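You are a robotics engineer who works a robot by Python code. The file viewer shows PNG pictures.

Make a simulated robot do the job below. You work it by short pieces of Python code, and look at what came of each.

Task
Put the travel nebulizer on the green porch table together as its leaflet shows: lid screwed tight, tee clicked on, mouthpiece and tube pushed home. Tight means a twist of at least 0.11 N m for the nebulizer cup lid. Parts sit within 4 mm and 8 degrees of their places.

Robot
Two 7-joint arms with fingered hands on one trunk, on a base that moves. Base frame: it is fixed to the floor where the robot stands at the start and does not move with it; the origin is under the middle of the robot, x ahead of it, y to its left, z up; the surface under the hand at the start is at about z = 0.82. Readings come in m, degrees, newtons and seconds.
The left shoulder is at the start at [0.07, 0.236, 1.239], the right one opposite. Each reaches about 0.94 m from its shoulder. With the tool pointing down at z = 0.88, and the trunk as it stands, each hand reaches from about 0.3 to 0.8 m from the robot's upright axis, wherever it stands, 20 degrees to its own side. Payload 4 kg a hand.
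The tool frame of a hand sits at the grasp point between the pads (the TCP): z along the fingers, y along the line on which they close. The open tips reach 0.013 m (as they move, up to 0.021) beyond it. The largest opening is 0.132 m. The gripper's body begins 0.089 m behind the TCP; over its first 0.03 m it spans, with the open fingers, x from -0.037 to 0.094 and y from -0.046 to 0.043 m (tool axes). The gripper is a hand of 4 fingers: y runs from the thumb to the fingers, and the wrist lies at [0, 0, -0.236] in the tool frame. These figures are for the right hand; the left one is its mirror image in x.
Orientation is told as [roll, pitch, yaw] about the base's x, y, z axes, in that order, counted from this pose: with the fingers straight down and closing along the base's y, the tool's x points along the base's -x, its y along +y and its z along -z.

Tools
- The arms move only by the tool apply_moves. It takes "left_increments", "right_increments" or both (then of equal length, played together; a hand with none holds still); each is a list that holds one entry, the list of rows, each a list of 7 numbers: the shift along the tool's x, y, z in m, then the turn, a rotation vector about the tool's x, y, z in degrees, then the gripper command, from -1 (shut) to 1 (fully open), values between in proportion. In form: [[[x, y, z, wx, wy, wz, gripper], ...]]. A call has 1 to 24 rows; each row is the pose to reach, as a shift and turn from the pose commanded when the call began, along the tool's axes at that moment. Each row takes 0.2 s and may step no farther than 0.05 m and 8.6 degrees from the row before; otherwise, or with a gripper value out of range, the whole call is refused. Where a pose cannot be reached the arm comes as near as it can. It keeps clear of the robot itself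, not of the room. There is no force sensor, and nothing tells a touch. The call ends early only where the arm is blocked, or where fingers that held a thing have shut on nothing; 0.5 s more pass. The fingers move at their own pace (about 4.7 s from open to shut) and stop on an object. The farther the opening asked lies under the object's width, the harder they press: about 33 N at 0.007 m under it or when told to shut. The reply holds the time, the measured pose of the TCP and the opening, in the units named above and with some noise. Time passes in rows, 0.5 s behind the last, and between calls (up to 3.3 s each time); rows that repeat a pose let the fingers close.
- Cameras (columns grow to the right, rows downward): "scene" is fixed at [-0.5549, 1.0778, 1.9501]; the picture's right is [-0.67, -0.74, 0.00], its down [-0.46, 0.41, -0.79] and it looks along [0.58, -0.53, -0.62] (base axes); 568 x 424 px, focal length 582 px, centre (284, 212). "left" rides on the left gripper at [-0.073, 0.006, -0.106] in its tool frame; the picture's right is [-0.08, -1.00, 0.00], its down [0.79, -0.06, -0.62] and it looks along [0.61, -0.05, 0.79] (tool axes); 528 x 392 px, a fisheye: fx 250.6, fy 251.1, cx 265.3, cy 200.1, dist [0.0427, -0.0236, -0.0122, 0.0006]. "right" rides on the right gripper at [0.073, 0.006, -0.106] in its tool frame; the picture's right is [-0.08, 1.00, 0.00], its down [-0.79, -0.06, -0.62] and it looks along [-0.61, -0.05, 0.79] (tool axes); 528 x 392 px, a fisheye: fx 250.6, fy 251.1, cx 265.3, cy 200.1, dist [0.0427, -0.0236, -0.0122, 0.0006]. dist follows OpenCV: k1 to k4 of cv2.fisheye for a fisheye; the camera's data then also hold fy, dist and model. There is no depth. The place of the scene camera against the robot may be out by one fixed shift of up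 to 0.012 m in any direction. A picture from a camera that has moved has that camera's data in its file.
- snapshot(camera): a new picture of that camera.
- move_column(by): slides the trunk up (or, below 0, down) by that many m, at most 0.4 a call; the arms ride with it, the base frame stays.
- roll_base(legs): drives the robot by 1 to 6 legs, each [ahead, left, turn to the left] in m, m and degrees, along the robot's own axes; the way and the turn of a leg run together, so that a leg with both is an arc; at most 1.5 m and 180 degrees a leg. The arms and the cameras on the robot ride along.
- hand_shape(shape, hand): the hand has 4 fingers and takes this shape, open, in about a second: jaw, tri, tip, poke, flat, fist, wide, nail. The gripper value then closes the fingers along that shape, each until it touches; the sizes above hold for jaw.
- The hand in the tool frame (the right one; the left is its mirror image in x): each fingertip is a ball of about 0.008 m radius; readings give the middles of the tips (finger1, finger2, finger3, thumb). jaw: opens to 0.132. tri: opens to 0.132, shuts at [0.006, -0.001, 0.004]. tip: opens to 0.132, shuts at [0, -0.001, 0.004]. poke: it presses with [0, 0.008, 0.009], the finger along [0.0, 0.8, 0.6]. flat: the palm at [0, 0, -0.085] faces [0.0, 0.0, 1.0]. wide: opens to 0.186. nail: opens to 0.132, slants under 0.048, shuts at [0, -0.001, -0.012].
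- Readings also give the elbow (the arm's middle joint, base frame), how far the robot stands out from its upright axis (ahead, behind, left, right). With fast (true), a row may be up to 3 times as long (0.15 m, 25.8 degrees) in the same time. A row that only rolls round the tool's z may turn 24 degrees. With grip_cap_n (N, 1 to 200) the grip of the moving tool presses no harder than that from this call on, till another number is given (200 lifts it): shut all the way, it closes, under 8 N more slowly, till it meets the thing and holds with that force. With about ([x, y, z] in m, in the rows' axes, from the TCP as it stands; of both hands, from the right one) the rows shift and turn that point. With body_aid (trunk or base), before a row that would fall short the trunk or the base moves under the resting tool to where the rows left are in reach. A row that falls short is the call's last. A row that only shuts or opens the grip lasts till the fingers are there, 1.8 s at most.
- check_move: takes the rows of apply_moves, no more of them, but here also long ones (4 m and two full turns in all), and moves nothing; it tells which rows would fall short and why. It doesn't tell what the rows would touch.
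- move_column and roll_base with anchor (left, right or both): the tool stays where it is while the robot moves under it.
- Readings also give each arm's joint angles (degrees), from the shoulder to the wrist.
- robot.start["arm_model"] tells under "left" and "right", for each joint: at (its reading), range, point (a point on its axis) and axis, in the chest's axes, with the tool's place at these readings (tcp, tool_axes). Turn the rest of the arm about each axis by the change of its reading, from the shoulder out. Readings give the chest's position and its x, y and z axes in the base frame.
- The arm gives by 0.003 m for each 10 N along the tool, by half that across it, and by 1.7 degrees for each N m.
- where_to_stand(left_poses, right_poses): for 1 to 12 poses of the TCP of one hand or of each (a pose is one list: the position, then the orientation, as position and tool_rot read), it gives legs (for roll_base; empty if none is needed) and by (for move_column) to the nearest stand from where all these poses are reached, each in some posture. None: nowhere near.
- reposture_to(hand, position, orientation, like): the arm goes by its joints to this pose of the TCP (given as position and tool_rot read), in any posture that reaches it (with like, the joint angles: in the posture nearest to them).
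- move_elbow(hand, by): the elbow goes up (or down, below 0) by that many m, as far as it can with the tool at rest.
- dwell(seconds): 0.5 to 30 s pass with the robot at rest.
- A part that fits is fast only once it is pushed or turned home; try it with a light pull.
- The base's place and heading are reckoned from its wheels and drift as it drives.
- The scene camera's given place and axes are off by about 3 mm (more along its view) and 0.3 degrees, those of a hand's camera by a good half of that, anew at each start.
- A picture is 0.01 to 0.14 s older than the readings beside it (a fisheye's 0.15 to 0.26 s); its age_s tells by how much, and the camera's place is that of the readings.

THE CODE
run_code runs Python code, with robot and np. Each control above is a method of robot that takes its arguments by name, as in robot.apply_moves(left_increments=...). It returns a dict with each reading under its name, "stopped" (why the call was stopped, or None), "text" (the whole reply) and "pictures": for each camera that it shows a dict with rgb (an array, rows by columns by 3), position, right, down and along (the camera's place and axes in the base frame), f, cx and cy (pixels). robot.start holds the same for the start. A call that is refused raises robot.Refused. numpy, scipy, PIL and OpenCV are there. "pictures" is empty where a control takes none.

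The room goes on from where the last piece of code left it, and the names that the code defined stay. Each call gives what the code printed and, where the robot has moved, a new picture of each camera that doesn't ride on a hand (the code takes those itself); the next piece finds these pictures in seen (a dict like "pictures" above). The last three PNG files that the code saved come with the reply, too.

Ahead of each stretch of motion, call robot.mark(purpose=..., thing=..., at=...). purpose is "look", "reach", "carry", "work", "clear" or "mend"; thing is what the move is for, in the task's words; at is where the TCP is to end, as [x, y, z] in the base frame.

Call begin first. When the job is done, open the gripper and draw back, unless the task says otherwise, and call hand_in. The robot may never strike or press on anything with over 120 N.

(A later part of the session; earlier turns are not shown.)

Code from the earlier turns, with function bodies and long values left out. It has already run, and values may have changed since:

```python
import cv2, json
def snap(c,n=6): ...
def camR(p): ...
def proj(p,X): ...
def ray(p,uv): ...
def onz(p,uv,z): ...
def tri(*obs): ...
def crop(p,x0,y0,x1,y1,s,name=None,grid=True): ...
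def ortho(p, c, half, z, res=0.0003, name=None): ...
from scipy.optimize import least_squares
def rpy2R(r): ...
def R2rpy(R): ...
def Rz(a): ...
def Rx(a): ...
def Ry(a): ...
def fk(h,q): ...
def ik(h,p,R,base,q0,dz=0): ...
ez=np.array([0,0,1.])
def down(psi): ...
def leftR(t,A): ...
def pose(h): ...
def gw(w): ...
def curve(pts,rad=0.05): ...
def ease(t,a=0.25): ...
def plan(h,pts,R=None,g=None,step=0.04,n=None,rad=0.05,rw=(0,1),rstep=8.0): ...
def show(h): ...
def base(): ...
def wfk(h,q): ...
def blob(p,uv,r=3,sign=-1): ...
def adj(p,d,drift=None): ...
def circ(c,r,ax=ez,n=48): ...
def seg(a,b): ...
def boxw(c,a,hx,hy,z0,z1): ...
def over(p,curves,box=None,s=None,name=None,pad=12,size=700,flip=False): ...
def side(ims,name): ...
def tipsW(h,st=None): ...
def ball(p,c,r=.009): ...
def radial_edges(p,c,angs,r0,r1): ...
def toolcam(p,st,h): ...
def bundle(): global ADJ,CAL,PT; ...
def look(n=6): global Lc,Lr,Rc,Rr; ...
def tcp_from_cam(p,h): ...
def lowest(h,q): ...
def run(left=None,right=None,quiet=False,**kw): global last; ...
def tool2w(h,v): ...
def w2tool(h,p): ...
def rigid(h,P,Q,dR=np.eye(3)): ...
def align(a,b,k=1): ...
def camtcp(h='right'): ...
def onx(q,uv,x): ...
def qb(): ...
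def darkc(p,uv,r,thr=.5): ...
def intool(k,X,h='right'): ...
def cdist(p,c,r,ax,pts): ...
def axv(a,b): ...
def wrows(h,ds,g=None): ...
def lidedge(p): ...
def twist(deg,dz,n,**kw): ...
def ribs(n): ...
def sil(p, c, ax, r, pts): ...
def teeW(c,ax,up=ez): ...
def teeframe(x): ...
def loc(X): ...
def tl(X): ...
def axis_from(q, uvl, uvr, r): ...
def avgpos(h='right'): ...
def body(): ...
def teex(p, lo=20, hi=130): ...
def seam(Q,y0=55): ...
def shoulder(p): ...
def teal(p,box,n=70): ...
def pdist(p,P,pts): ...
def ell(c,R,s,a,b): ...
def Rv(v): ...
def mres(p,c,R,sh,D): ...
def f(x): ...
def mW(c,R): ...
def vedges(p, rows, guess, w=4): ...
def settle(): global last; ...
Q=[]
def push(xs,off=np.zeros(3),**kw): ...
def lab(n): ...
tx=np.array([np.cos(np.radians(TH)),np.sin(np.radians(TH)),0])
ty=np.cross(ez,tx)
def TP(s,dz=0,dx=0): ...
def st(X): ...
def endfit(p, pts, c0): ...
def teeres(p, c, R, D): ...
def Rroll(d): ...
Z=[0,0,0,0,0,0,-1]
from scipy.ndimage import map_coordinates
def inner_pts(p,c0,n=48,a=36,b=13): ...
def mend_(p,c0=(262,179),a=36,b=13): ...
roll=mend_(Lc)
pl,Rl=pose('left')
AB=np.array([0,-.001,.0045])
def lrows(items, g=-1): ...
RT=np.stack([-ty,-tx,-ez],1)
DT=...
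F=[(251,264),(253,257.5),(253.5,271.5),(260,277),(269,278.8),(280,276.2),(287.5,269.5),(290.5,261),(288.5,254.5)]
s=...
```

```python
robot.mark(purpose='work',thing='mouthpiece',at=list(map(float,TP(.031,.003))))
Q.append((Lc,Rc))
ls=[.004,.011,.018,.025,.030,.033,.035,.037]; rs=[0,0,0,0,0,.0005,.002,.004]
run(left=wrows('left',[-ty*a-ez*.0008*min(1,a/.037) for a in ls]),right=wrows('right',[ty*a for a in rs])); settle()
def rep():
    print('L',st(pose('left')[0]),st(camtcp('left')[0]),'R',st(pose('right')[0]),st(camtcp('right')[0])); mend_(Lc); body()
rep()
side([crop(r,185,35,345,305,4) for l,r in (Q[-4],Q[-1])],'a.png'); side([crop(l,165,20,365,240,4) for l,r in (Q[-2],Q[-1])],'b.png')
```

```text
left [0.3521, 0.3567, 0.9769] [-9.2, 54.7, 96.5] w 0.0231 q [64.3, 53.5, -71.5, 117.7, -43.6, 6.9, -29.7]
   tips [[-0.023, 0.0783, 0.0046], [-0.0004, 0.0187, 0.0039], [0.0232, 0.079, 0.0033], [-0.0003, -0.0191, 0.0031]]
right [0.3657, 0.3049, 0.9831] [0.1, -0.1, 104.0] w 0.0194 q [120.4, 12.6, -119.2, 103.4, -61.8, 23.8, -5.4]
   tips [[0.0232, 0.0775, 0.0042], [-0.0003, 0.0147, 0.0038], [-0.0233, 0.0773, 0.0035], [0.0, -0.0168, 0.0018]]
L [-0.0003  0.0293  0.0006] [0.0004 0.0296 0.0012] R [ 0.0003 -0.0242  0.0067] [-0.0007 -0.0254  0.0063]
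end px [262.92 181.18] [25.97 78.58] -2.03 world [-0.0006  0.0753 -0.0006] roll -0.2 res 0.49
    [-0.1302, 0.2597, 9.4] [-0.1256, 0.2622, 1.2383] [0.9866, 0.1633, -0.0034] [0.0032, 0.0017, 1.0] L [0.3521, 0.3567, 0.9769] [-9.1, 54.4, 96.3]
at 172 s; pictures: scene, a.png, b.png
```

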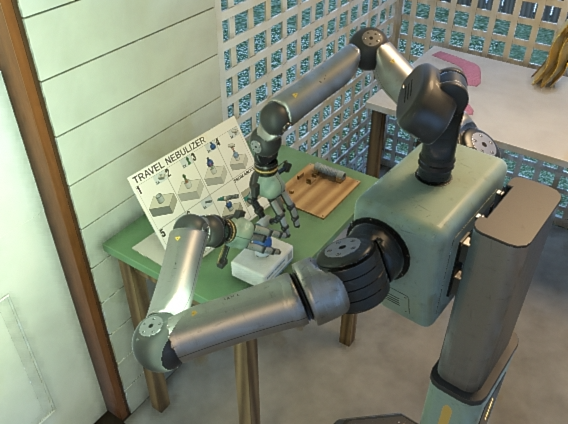

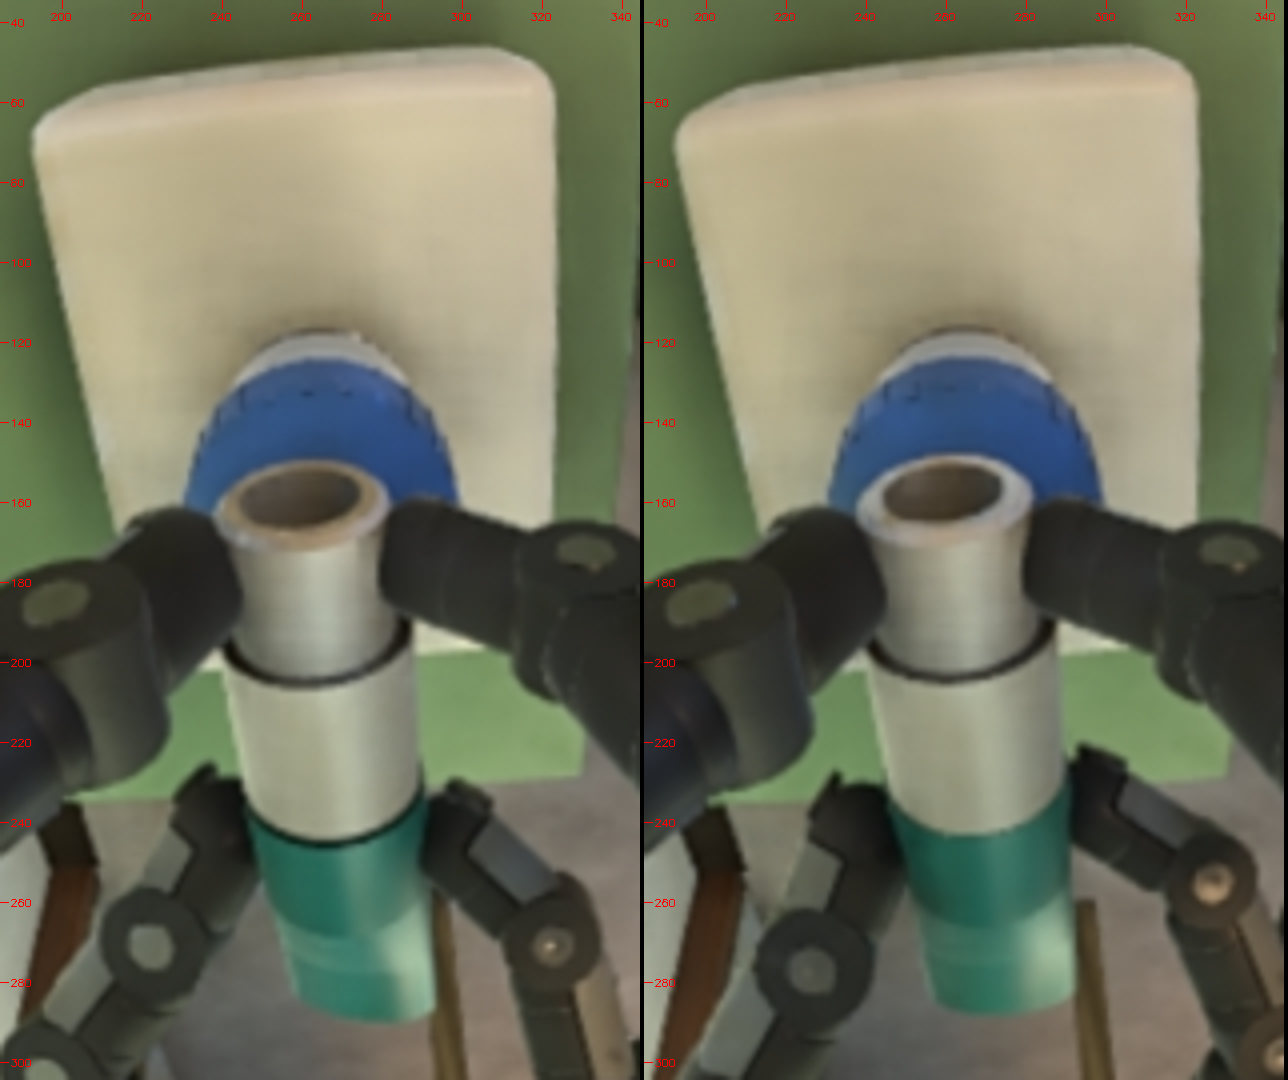

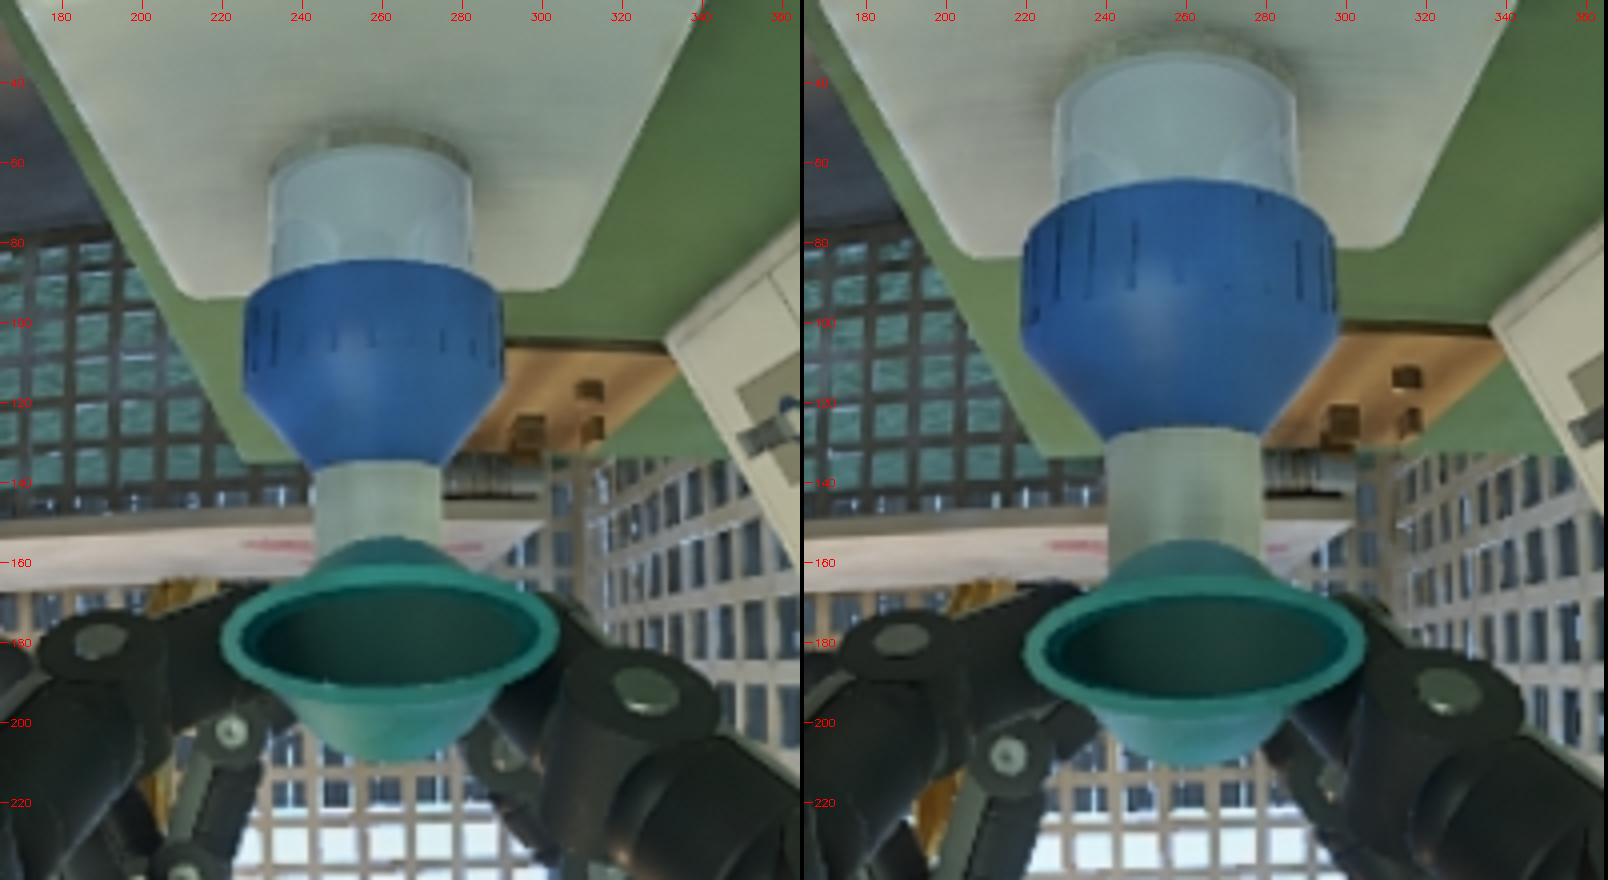

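```python
ks=[.3,.65,1]
run(left=wrows('left',[-ty*.0055*k-ez*.0003*k for k in ks]),right=wrows('right',[ty*.005*k for k in ks])); settle(); rep()
side([crop(r,185,35,345,305,4) for l,r in (Q[-2],Q[-1])],'a.png'); side([crop(l,165,20,365,240,4) for l,r in (Q[-2],Q[-1])],'b.png')
```

```text
left [0.3537, 0.3559, 0.9775] [-8.9, 54.2, 96.4] w 0.0233 q [64.5, 53.2, -71.5, 117.5, -44.1, 6.8, -29.6]
   tips [[-0.023, 0.0783, 0.0046], [-0.0004, 0.0187, 0.0039], [0.0232, 0.079, 0.0038], [-0.0003, -0.0191, 0.0031]]
right [0.3664, 0.3046, 0.9818] [0.2, 0.3, 103.9] w 0.0194 q [120.3, 12.2, -119.2, 103.1, -62.1, 23.9, -5.3]
   tips [[0.0232, 0.0775, 0.0042], [-0.0003, 0.0147, 0.0038], [-0.0233, 0.0773, 0.0035], [0.0, -0.0168, 0.0018]]
L [0.0012 0.0282 0.0012] [0.0014 0.0285 0.0013] R [ 0.0009 -0.0247  0.0055] [-0.0021 -0.0244  0.0051]
end px [261.39 180.78] [26.57 76.55] -1.9 world [ 0.0002  0.0749 -0.0005] roll 0.1 res 0.29
    [-0.1302, 0.2596, 9.4] [-0.1259, 0.2622, 1.2383] [0.9866, 0.1632, -0.0032] [0.003, 0.0018, 1.0] L [0.3538, 0.3559, 0.9775] [-8.9, 54.2, 96.4]
at 173 s; pictures: scene, a.png, b.png
```

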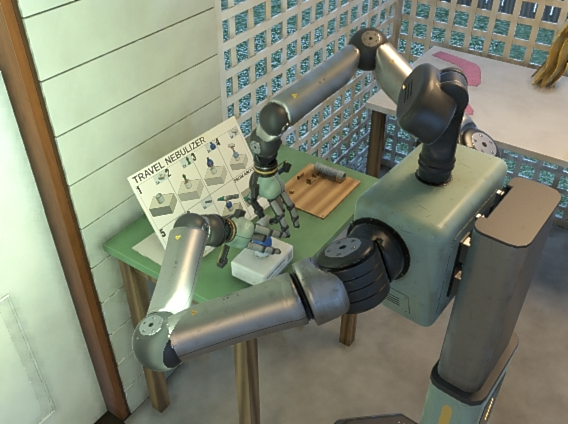

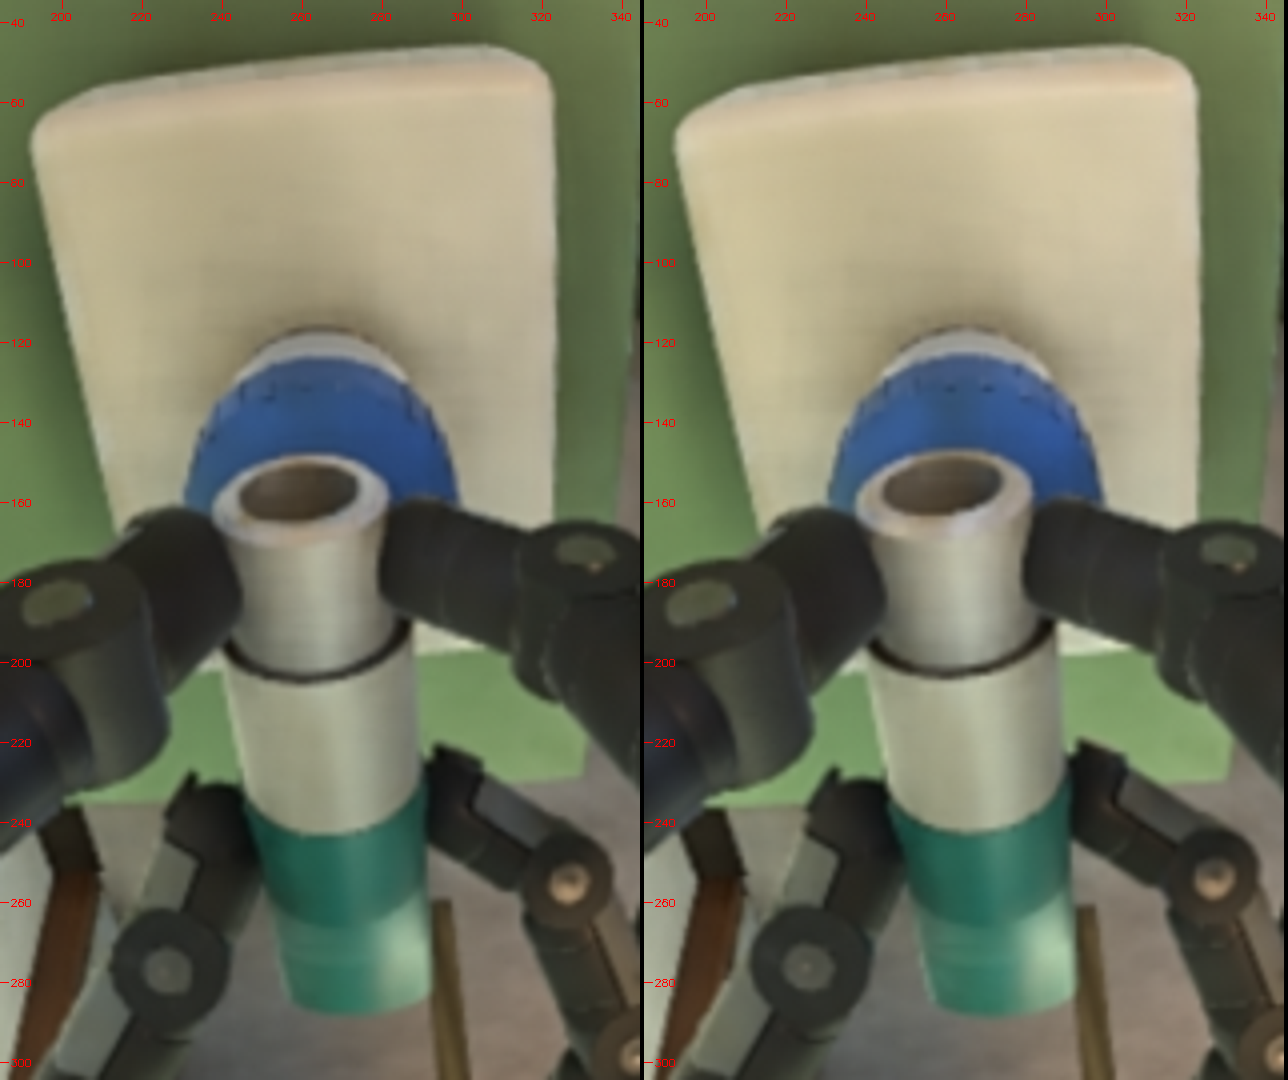

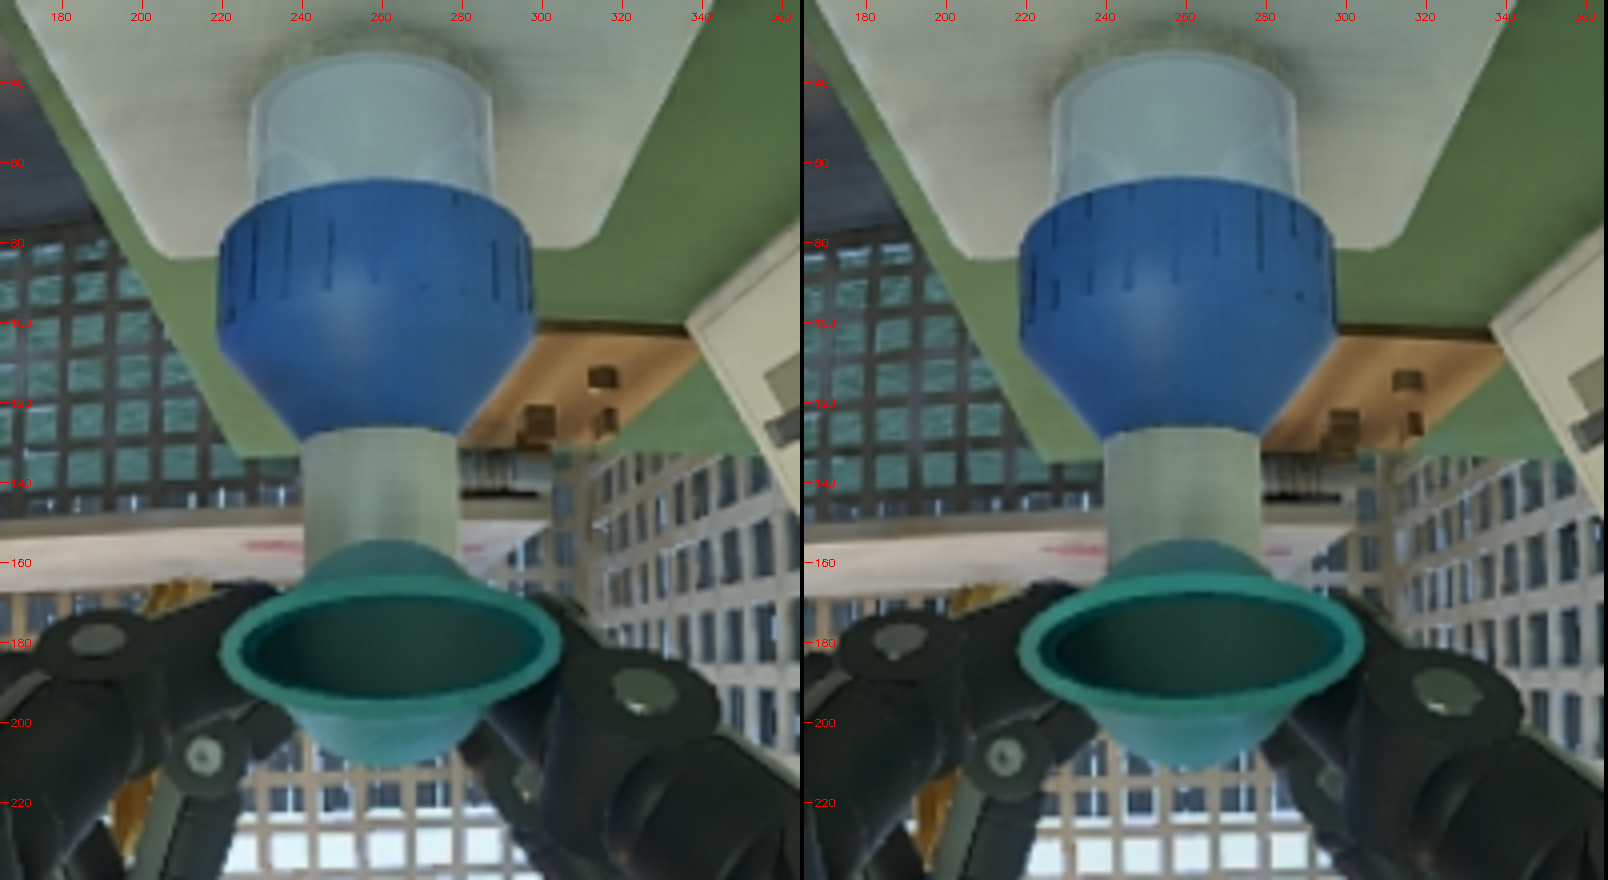

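```python
ks=[.2,.5,.8,1]
run(left=wrows('left',[ty*.009*k+ez*.0008*k for k in ks]),right=wrows('right',[-ty*.009*k for k in ks])); settle(); rep()
side([crop(r,215,135,325,305,5) for l,r in (Q[-2],Q[-1])],'a.png'); side([crop(l,165,20,365,240,4) for l,r in (Q[-2],Q[-1])],'b.png')
```

```text
left [0.3525, 0.3571, 0.979] [-9.2, 54.6, 96.2] w 0.0232 q [64.3, 53.6, -71.3, 117.8, -43.7, 7.1, -29.8]
   tips [[-0.023, 0.0783, 0.0046], [-0.0002, 0.019, 0.0047], [0.0229, 0.0782, 0.0037], [-0.0003, -0.0191, 0.0031]]
right [0.365, 0.3046, 0.9824] [0.1, -0.4, 104.1] w 0.0194 q [120.3, 13.1, -119.1, 103.9, -61.6, 23.5, -5.6]
   tips [[0.0232, 0.0775, 0.0042], [-0.0003, 0.0147, 0.0038], [-0.0233, 0.0773, 0.0035], [0.0, -0.0168, 0.0018]]
L [0.0001 0.0297 0.0027] [0.0007 0.0293 0.0015] R [-0.0004 -0.0243  0.0061] [-0.0007 -0.026   0.0052]
end px [260.26 181.36] [26.18 75.44] -1.33 world [-0.0009  0.0742 -0.0005] roll -0.5 res 0.27
    [-0.1302, 0.2597, 9.4] [-0.1261, 0.2634, 1.2382] [0.9866, 0.1633, -0.004] [0.0037, 0.0019, 1.0] L [0.3524, 0.3571, 0.979] [-9.2, 54.8, 96.2]
at 175 s; pictures: scene, a.png, b.png
```

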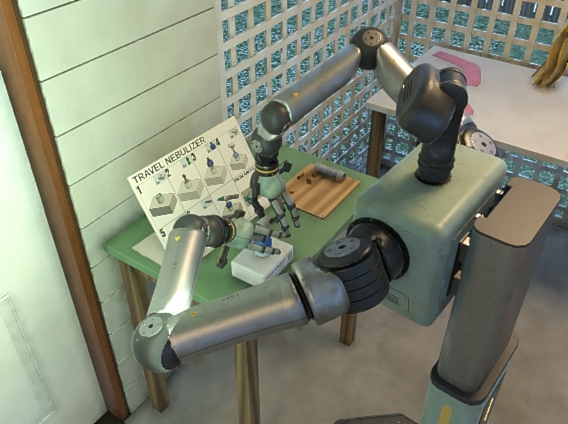

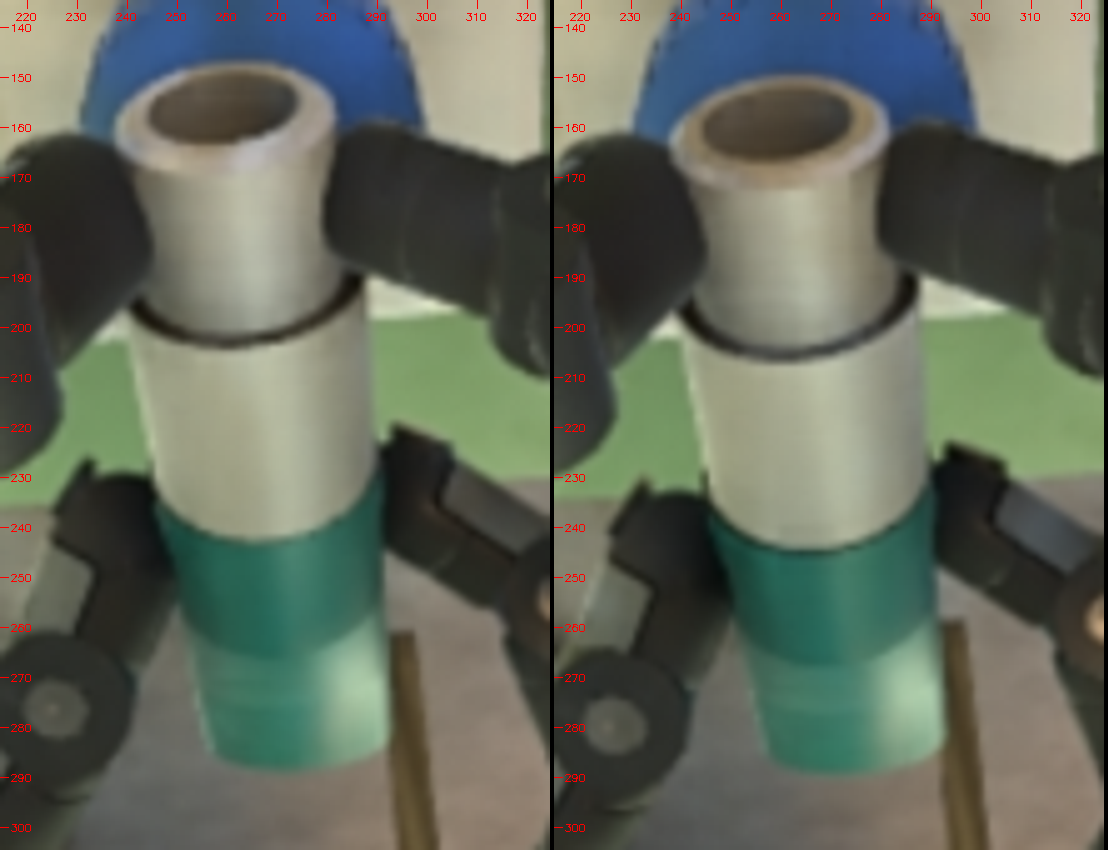

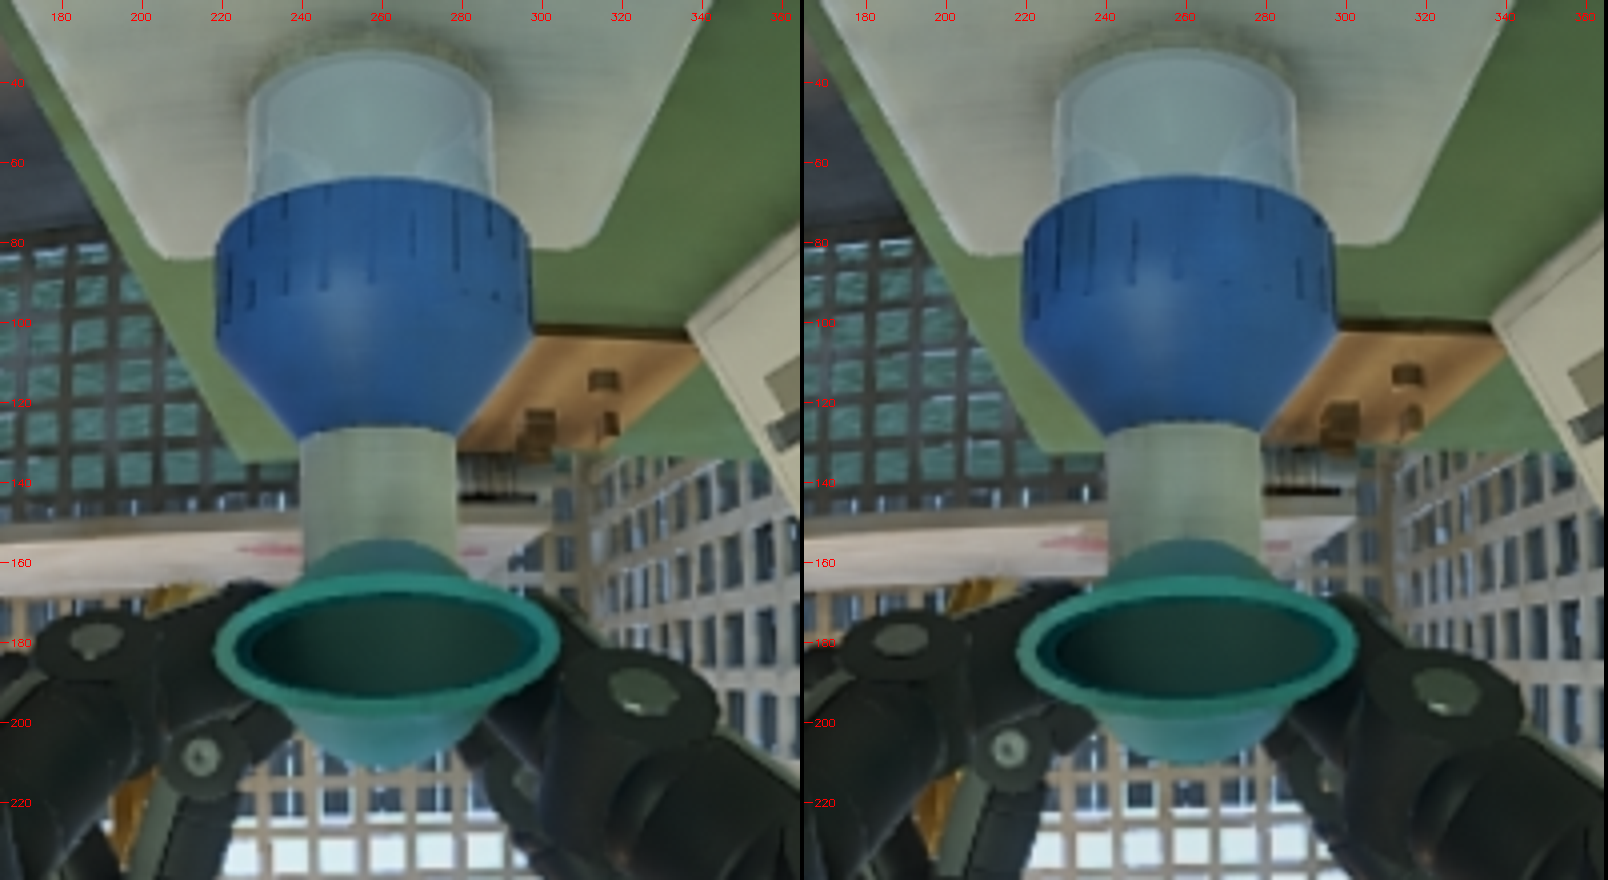

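```python
def shift(a,b,box):
    x0,y0,x1,y1=box
    f=lambda p:cv2.cvtColor(p['rgb'],cv2.COLOR_RGB2GRAY).astype(np.float32)
    W=np.array([[1,0,x0],[0,1,y0]],np.float32)
    _,W=cv2.findTransformECC(f(a)[y0:y1,x0:x1],f(b),W,cv2.MOTION_TRANSLATION,(3,200,1e-6),None,1)
    return (W[:,2]-[x0,y0]).round(2)
run(left=wrows('left',[ty*.0013])); settle(); rep()
for l,r in Q[-4:]:
    print('tee',shift(Q[-2][1],r,(246,195,284,212)),'mouth end',shift(Q[-2][1],r,(256,278,290,296)),'knuckle',shift(Q[-2][1],r,(215,268,238,292)),'table',shift(Q[-2][1],r,(315,215,340,236)),'| L table',shift(Q[-2][0],l,(295,95,345,135)))
side([crop(r,235,215,305,300,6) for l,r in Q[-3:]],'a.png')
```

```text
left [0.3524, 0.3574, 0.979] [-9.1, 54.8, 96.2] w 0.0232 q [64.2, 53.7, -71.3, 117.8, -43.6, 7.2, -29.8]
   tips [[-0.023, 0.0783, 0.0046], [-0.0002, 0.019, 0.0047], [0.0229, 0.0782, 0.0037], [-0.0003, -0.0191, 0.0031]]
L [0.0001 0.0299 0.0027] [0.0007 0.0295 0.0015] R [-0.0005 -0.0243  0.0061] [-0.0008 -0.026   0.0053]
end px [259.65 181.5 ] [26.19 75.06] -1.5 world [-0.0012  0.0741 -0.0005] roll -0.4 res 0.24
    [-0.1302, 0.2596, 9.4] [-0.1262, 0.2632, 1.2382] [0.9866, 0.1632, -0.0039] [0.0037, 0.0017, 1.0] L [0.3523, 0.3573, 0.979] [-9.2, 54.8, 96.3]
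tee [-0.06 -1.22] mouth end [ 0.15 -1.11] knuckle [ 0.04 -2.26] table [0.4  0.07] | L table [-0.16  0.6 ]
tee [ 0.01 -2.53] mouth end [ 0.51 -0.74] knuckle [-0.82 -3.13] table [0.78 0.27] | L table [0.11 1.41]
tee [0. 0.] mouth end [0. 0.] knuckle [0. 0.] table [0. 0.] | L table [0. 0.]
tee [-0.1   0.06] mouth end [ 0.31 -0.07] knuckle [-0.08  0.11] table [-0.04  0.03] | L table [0.04 0.  ]
at 176 s; pictures: scene, a.png
```

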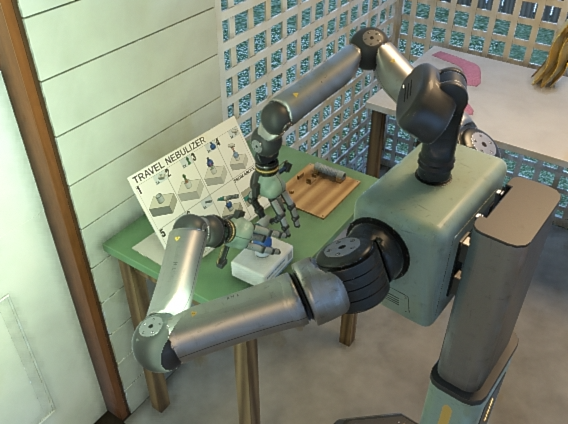

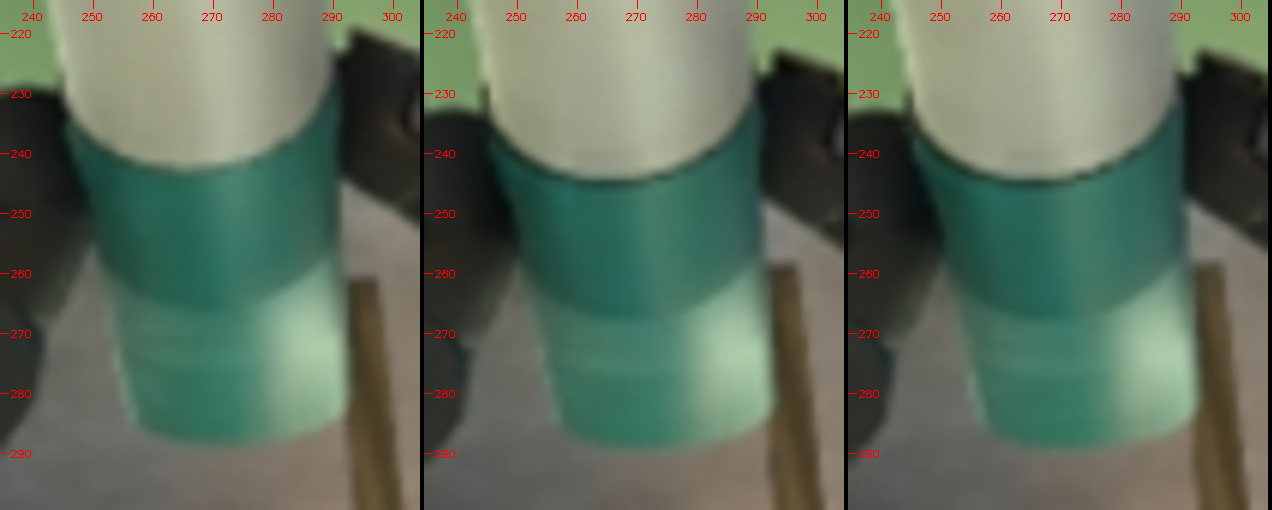

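```python
robot.mark(purpose='clear',thing='mouthpiece',at=list(map(float,TP(.029,.002))))
r0=wrows('left',[-ty*.0025])[0]; r1=r0[:6]+[gw(.042)]
run(left=[r0,r1,r1]); settle(); rep()
for l,r in Q[-3:]:
    print('tee',shift(Q[-2][1],r,(246,195,284,212)),'mouth end',shift(Q[-2][1],r,(256,278,290,296)),'table',shift(Q[-2][1],r,(315,215,340,236)),'| L table',shift(Q[-2][0],l,(295,95,345,135)))
side([crop(r,235,215,305,300,6) for l,r in (Q[6],Q[-2],Q[-1])],'a.png'); side([crop(l,205,110,325,230,6) for l,r in (Q[-2],Q[-1])],'b.png')
```

```text
left [0.3532, 0.3562, 0.9785] [-9.1, 54.8, 96.3] w 0.0426 q [64.2, 53.6, -71.3, 117.9, -43.6, 6.9, -29.7]
   tips [[-0.0236, 0.1019, -0.0102], [-0.0009, 0.0293, 0.0052], [0.0229, 0.1003, -0.0103], [0.0007, -0.0307, 0.0036]]
L [0.0008 0.0288 0.0022] [0.0001 0.0279 0.0011] R [-0.0005 -0.0243  0.0061] [-0.0008 -0.026   0.0053]
end px [264.46 175.61] [26.99 79.02] 1.71 world [ 0.0002  0.0746 -0.0027] roll -2.1 res 0.55
    [-0.1302, 0.2596, 9.4] [-0.1262, 0.2632, 1.2382] [0.9866, 0.1633, -0.0039] [0.0037, 0.0017, 1.0] L [0.3533, 0.3564, 0.9785] [-9.1, 54.8, 96.3]
tee [ 0.12 -0.03] mouth end [-0.29  0.05] table [ 0.04 -0.03] | L table [-0.03 -0.01]
tee [0. 0.] mouth end [0. 0.] table [0. 0.] | L table [0. 0.]
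tee [0.02 0.02] mouth end [-1.84 -1.43] table [ 0.91 -5.02] | L table [ 0.44 -0.35]
at 178 s; pictures: scene, a.png, b.png
```

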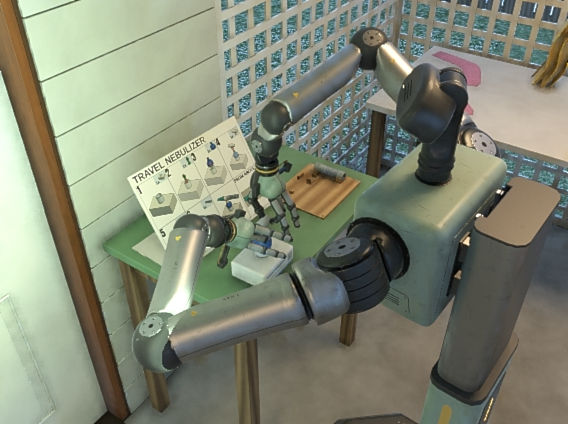

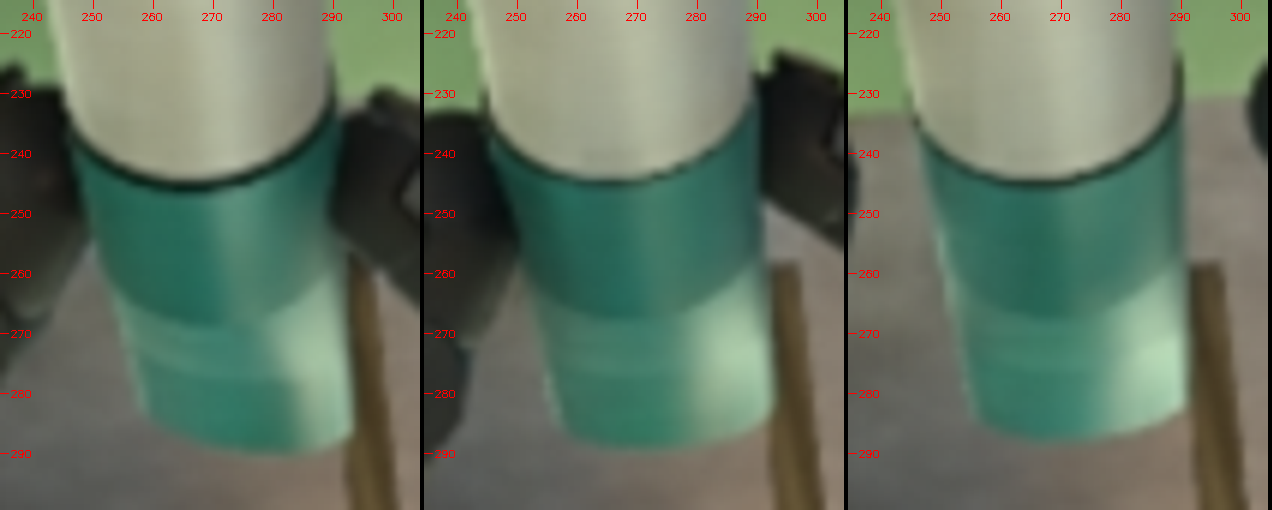

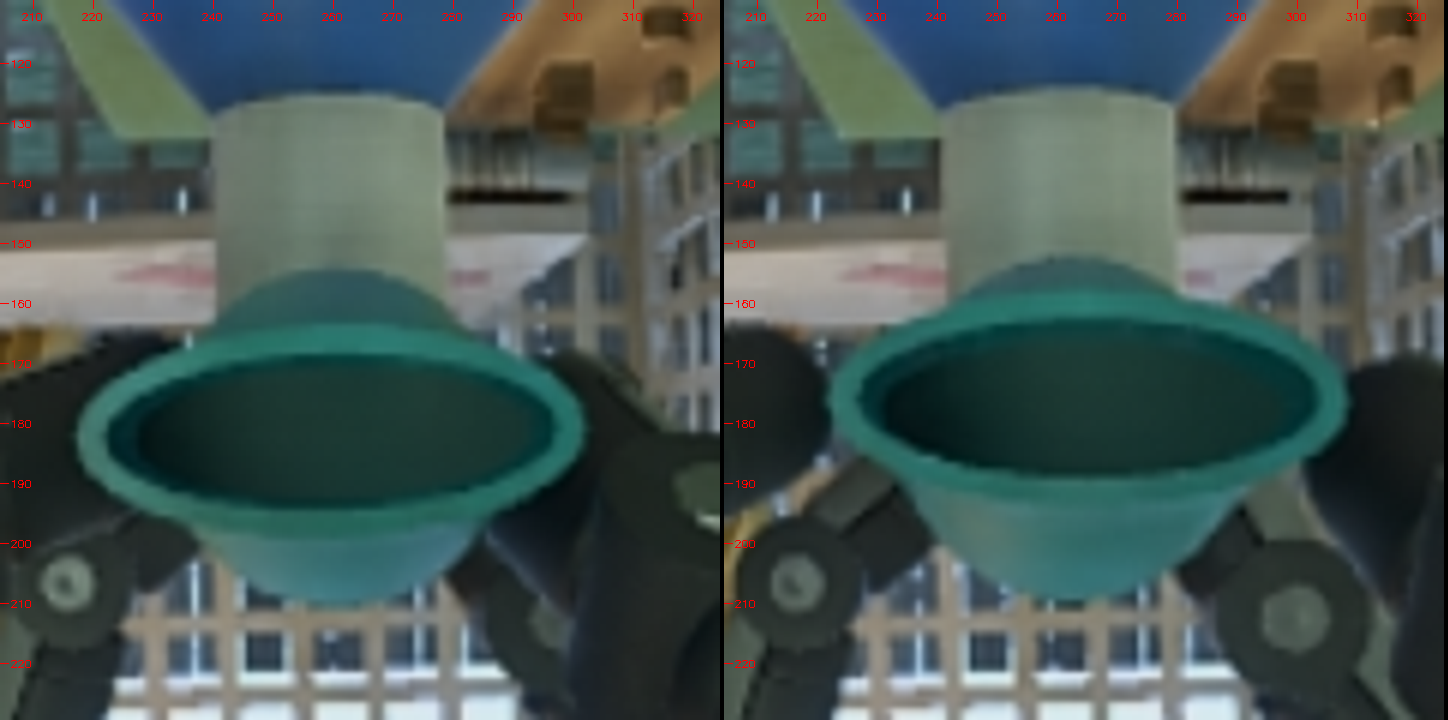

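```python
robot.mark(purpose='work',thing='mouthpiece',at=list(map(float,TP(.034,.002))))
i0=len(Q)-1
run(left=[[0,0,0,0,0,0,gw(.032)],Z,Z],grip_cap_n=2); look(); Q.append((Lc,Rc)); rep(); show('right')
side([crop(r,225,215,315,300,6) for l,r in Q[-2:]],'a.png'); side([crop(l,205,110,325,230,6) for l,r in (Q[-2],Q[-1])],'b.png')
```

```text
left [0.3532, 0.3563, 0.9785] [-9.1, 54.8, 96.3] w 0.0244 q [64.2, 53.6, -71.3, 117.9, -43.6, 6.9, -29.7]
   tips [[-0.0235, 0.0969, -0.0069], [0.0003, 0.0199, 0.0046], [0.0235, 0.0962, -0.0077], [0.0002, -0.0222, 0.0026]]
L [0.0007 0.0287 0.0022] [-0.0001  0.028   0.0011] R [-0.0005 -0.0243  0.0061] [-0.0008 -0.0259  0.0053]
end px [262.75 175.42] [26.61 77.38] -0.98 world [-0.0008  0.0749 -0.0028] roll -0.9 res 0.3
    [-0.1302, 0.2597, 9.4] [-0.1262, 0.2632, 1.2382] [0.9866, 0.1633, -0.0039] [0.0037, 0.0017, 1.0] L [0.3532, 0.3563, 0.9785] [-9.1, 54.8, 96.3]
right [0.3649, 0.3046, 0.9824] [0.1, -0.4, 104.1] w 0.0194 q [120.3, 13.1, -119.1, 103.9, -61.7, 23.5, -5.5]
   tips [[0.0232, 0.0775, 0.0042], [-0.0003, 0.0147, 0.0038], [-0.0233, 0.0773, 0.0035], [0.0, -0.0168, 0.0018]]
at 180 s; pictures: scene, a.png, b.png
```

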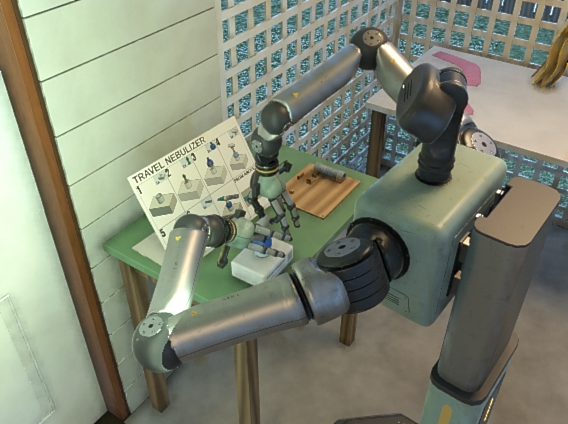

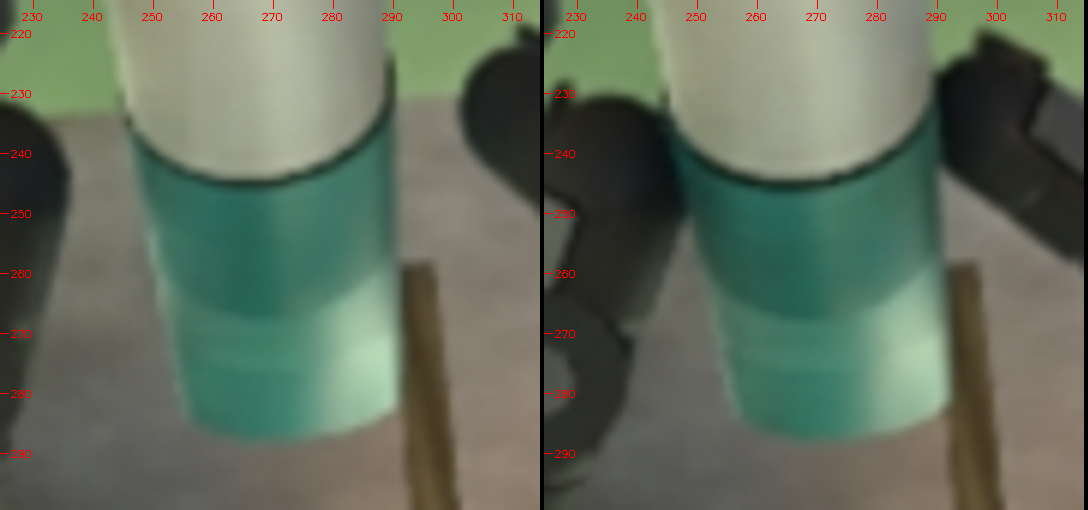

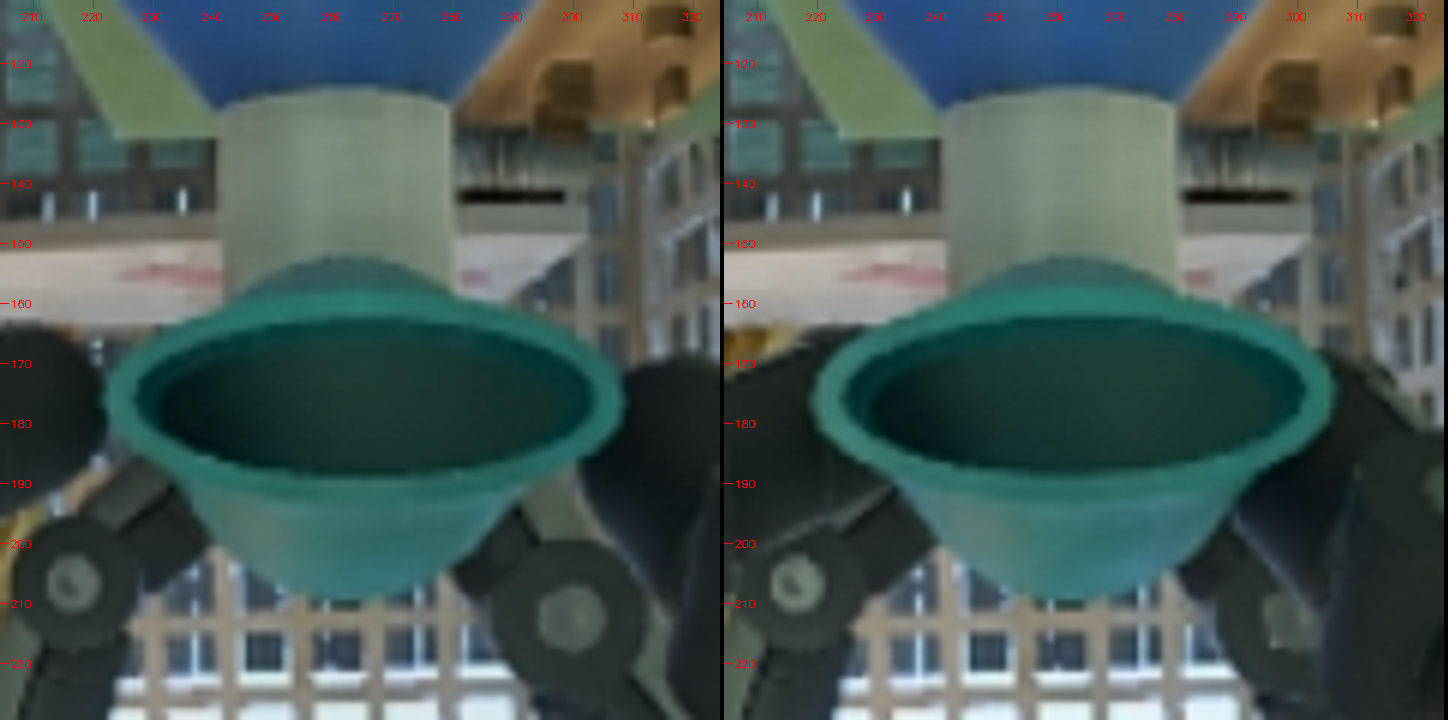

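```python
run(left=wrows('left',[ty*.002,ty*.004])); settle(); rep()
for l,r in Q[-3:]:
    print('tee',shift(Q[-2][1],r,(246,195,284,212)),'mouth end',shift(Q[-2][1],r,(256,278,290,296)))
side([crop(r,225,215,315,300,6) for l,r in Q[-2:]],'a.png'); side([crop(l,205,110,325,230,6) for l,r in (Q[-2],Q[-1])],'b.png')
```

```text
left [0.3512, 0.3585, 0.977] [-9.2, 54.8, 96.2] w 0.0242 q [64.0, 54.1, -71.2, 118.0, -43.5, 7.3, -30.0]
   tips [[-0.0236, 0.095, -0.0068], [0.0, 0.0202, 0.0066], [0.0231, 0.0952, -0.0058], [0.0002, -0.0222, 0.0026]]
L [-0.0008  0.0313  0.0006] [-0.0001  0.0315  0.0012] R [-0.0005 -0.0243  0.0061] [-0.0008 -0.026   0.0053]
end px [261.89 179.11] [26.23 77.34] -0.83 world [-0.0011  0.0779 -0.0015] roll -1.0 res 0.33
    [-0.1302, 0.2597, 9.4] [-0.1263, 0.2631, 1.2382] [0.9866, 0.1633, -0.0038] [0.0036, 0.0016, 1.0] L [0.3511, 0.3585, 0.9769] [-9.2, 54.8, 96.3]
tee [-0.01  0.02] mouth end [-1.3   0.16]
tee [0. 0.] mouth end [0. 0.]
tee [ 0.02 -0.01] mouth end [0.9 2.3]
at 181 s; pictures: scene, a.png, b.png
```

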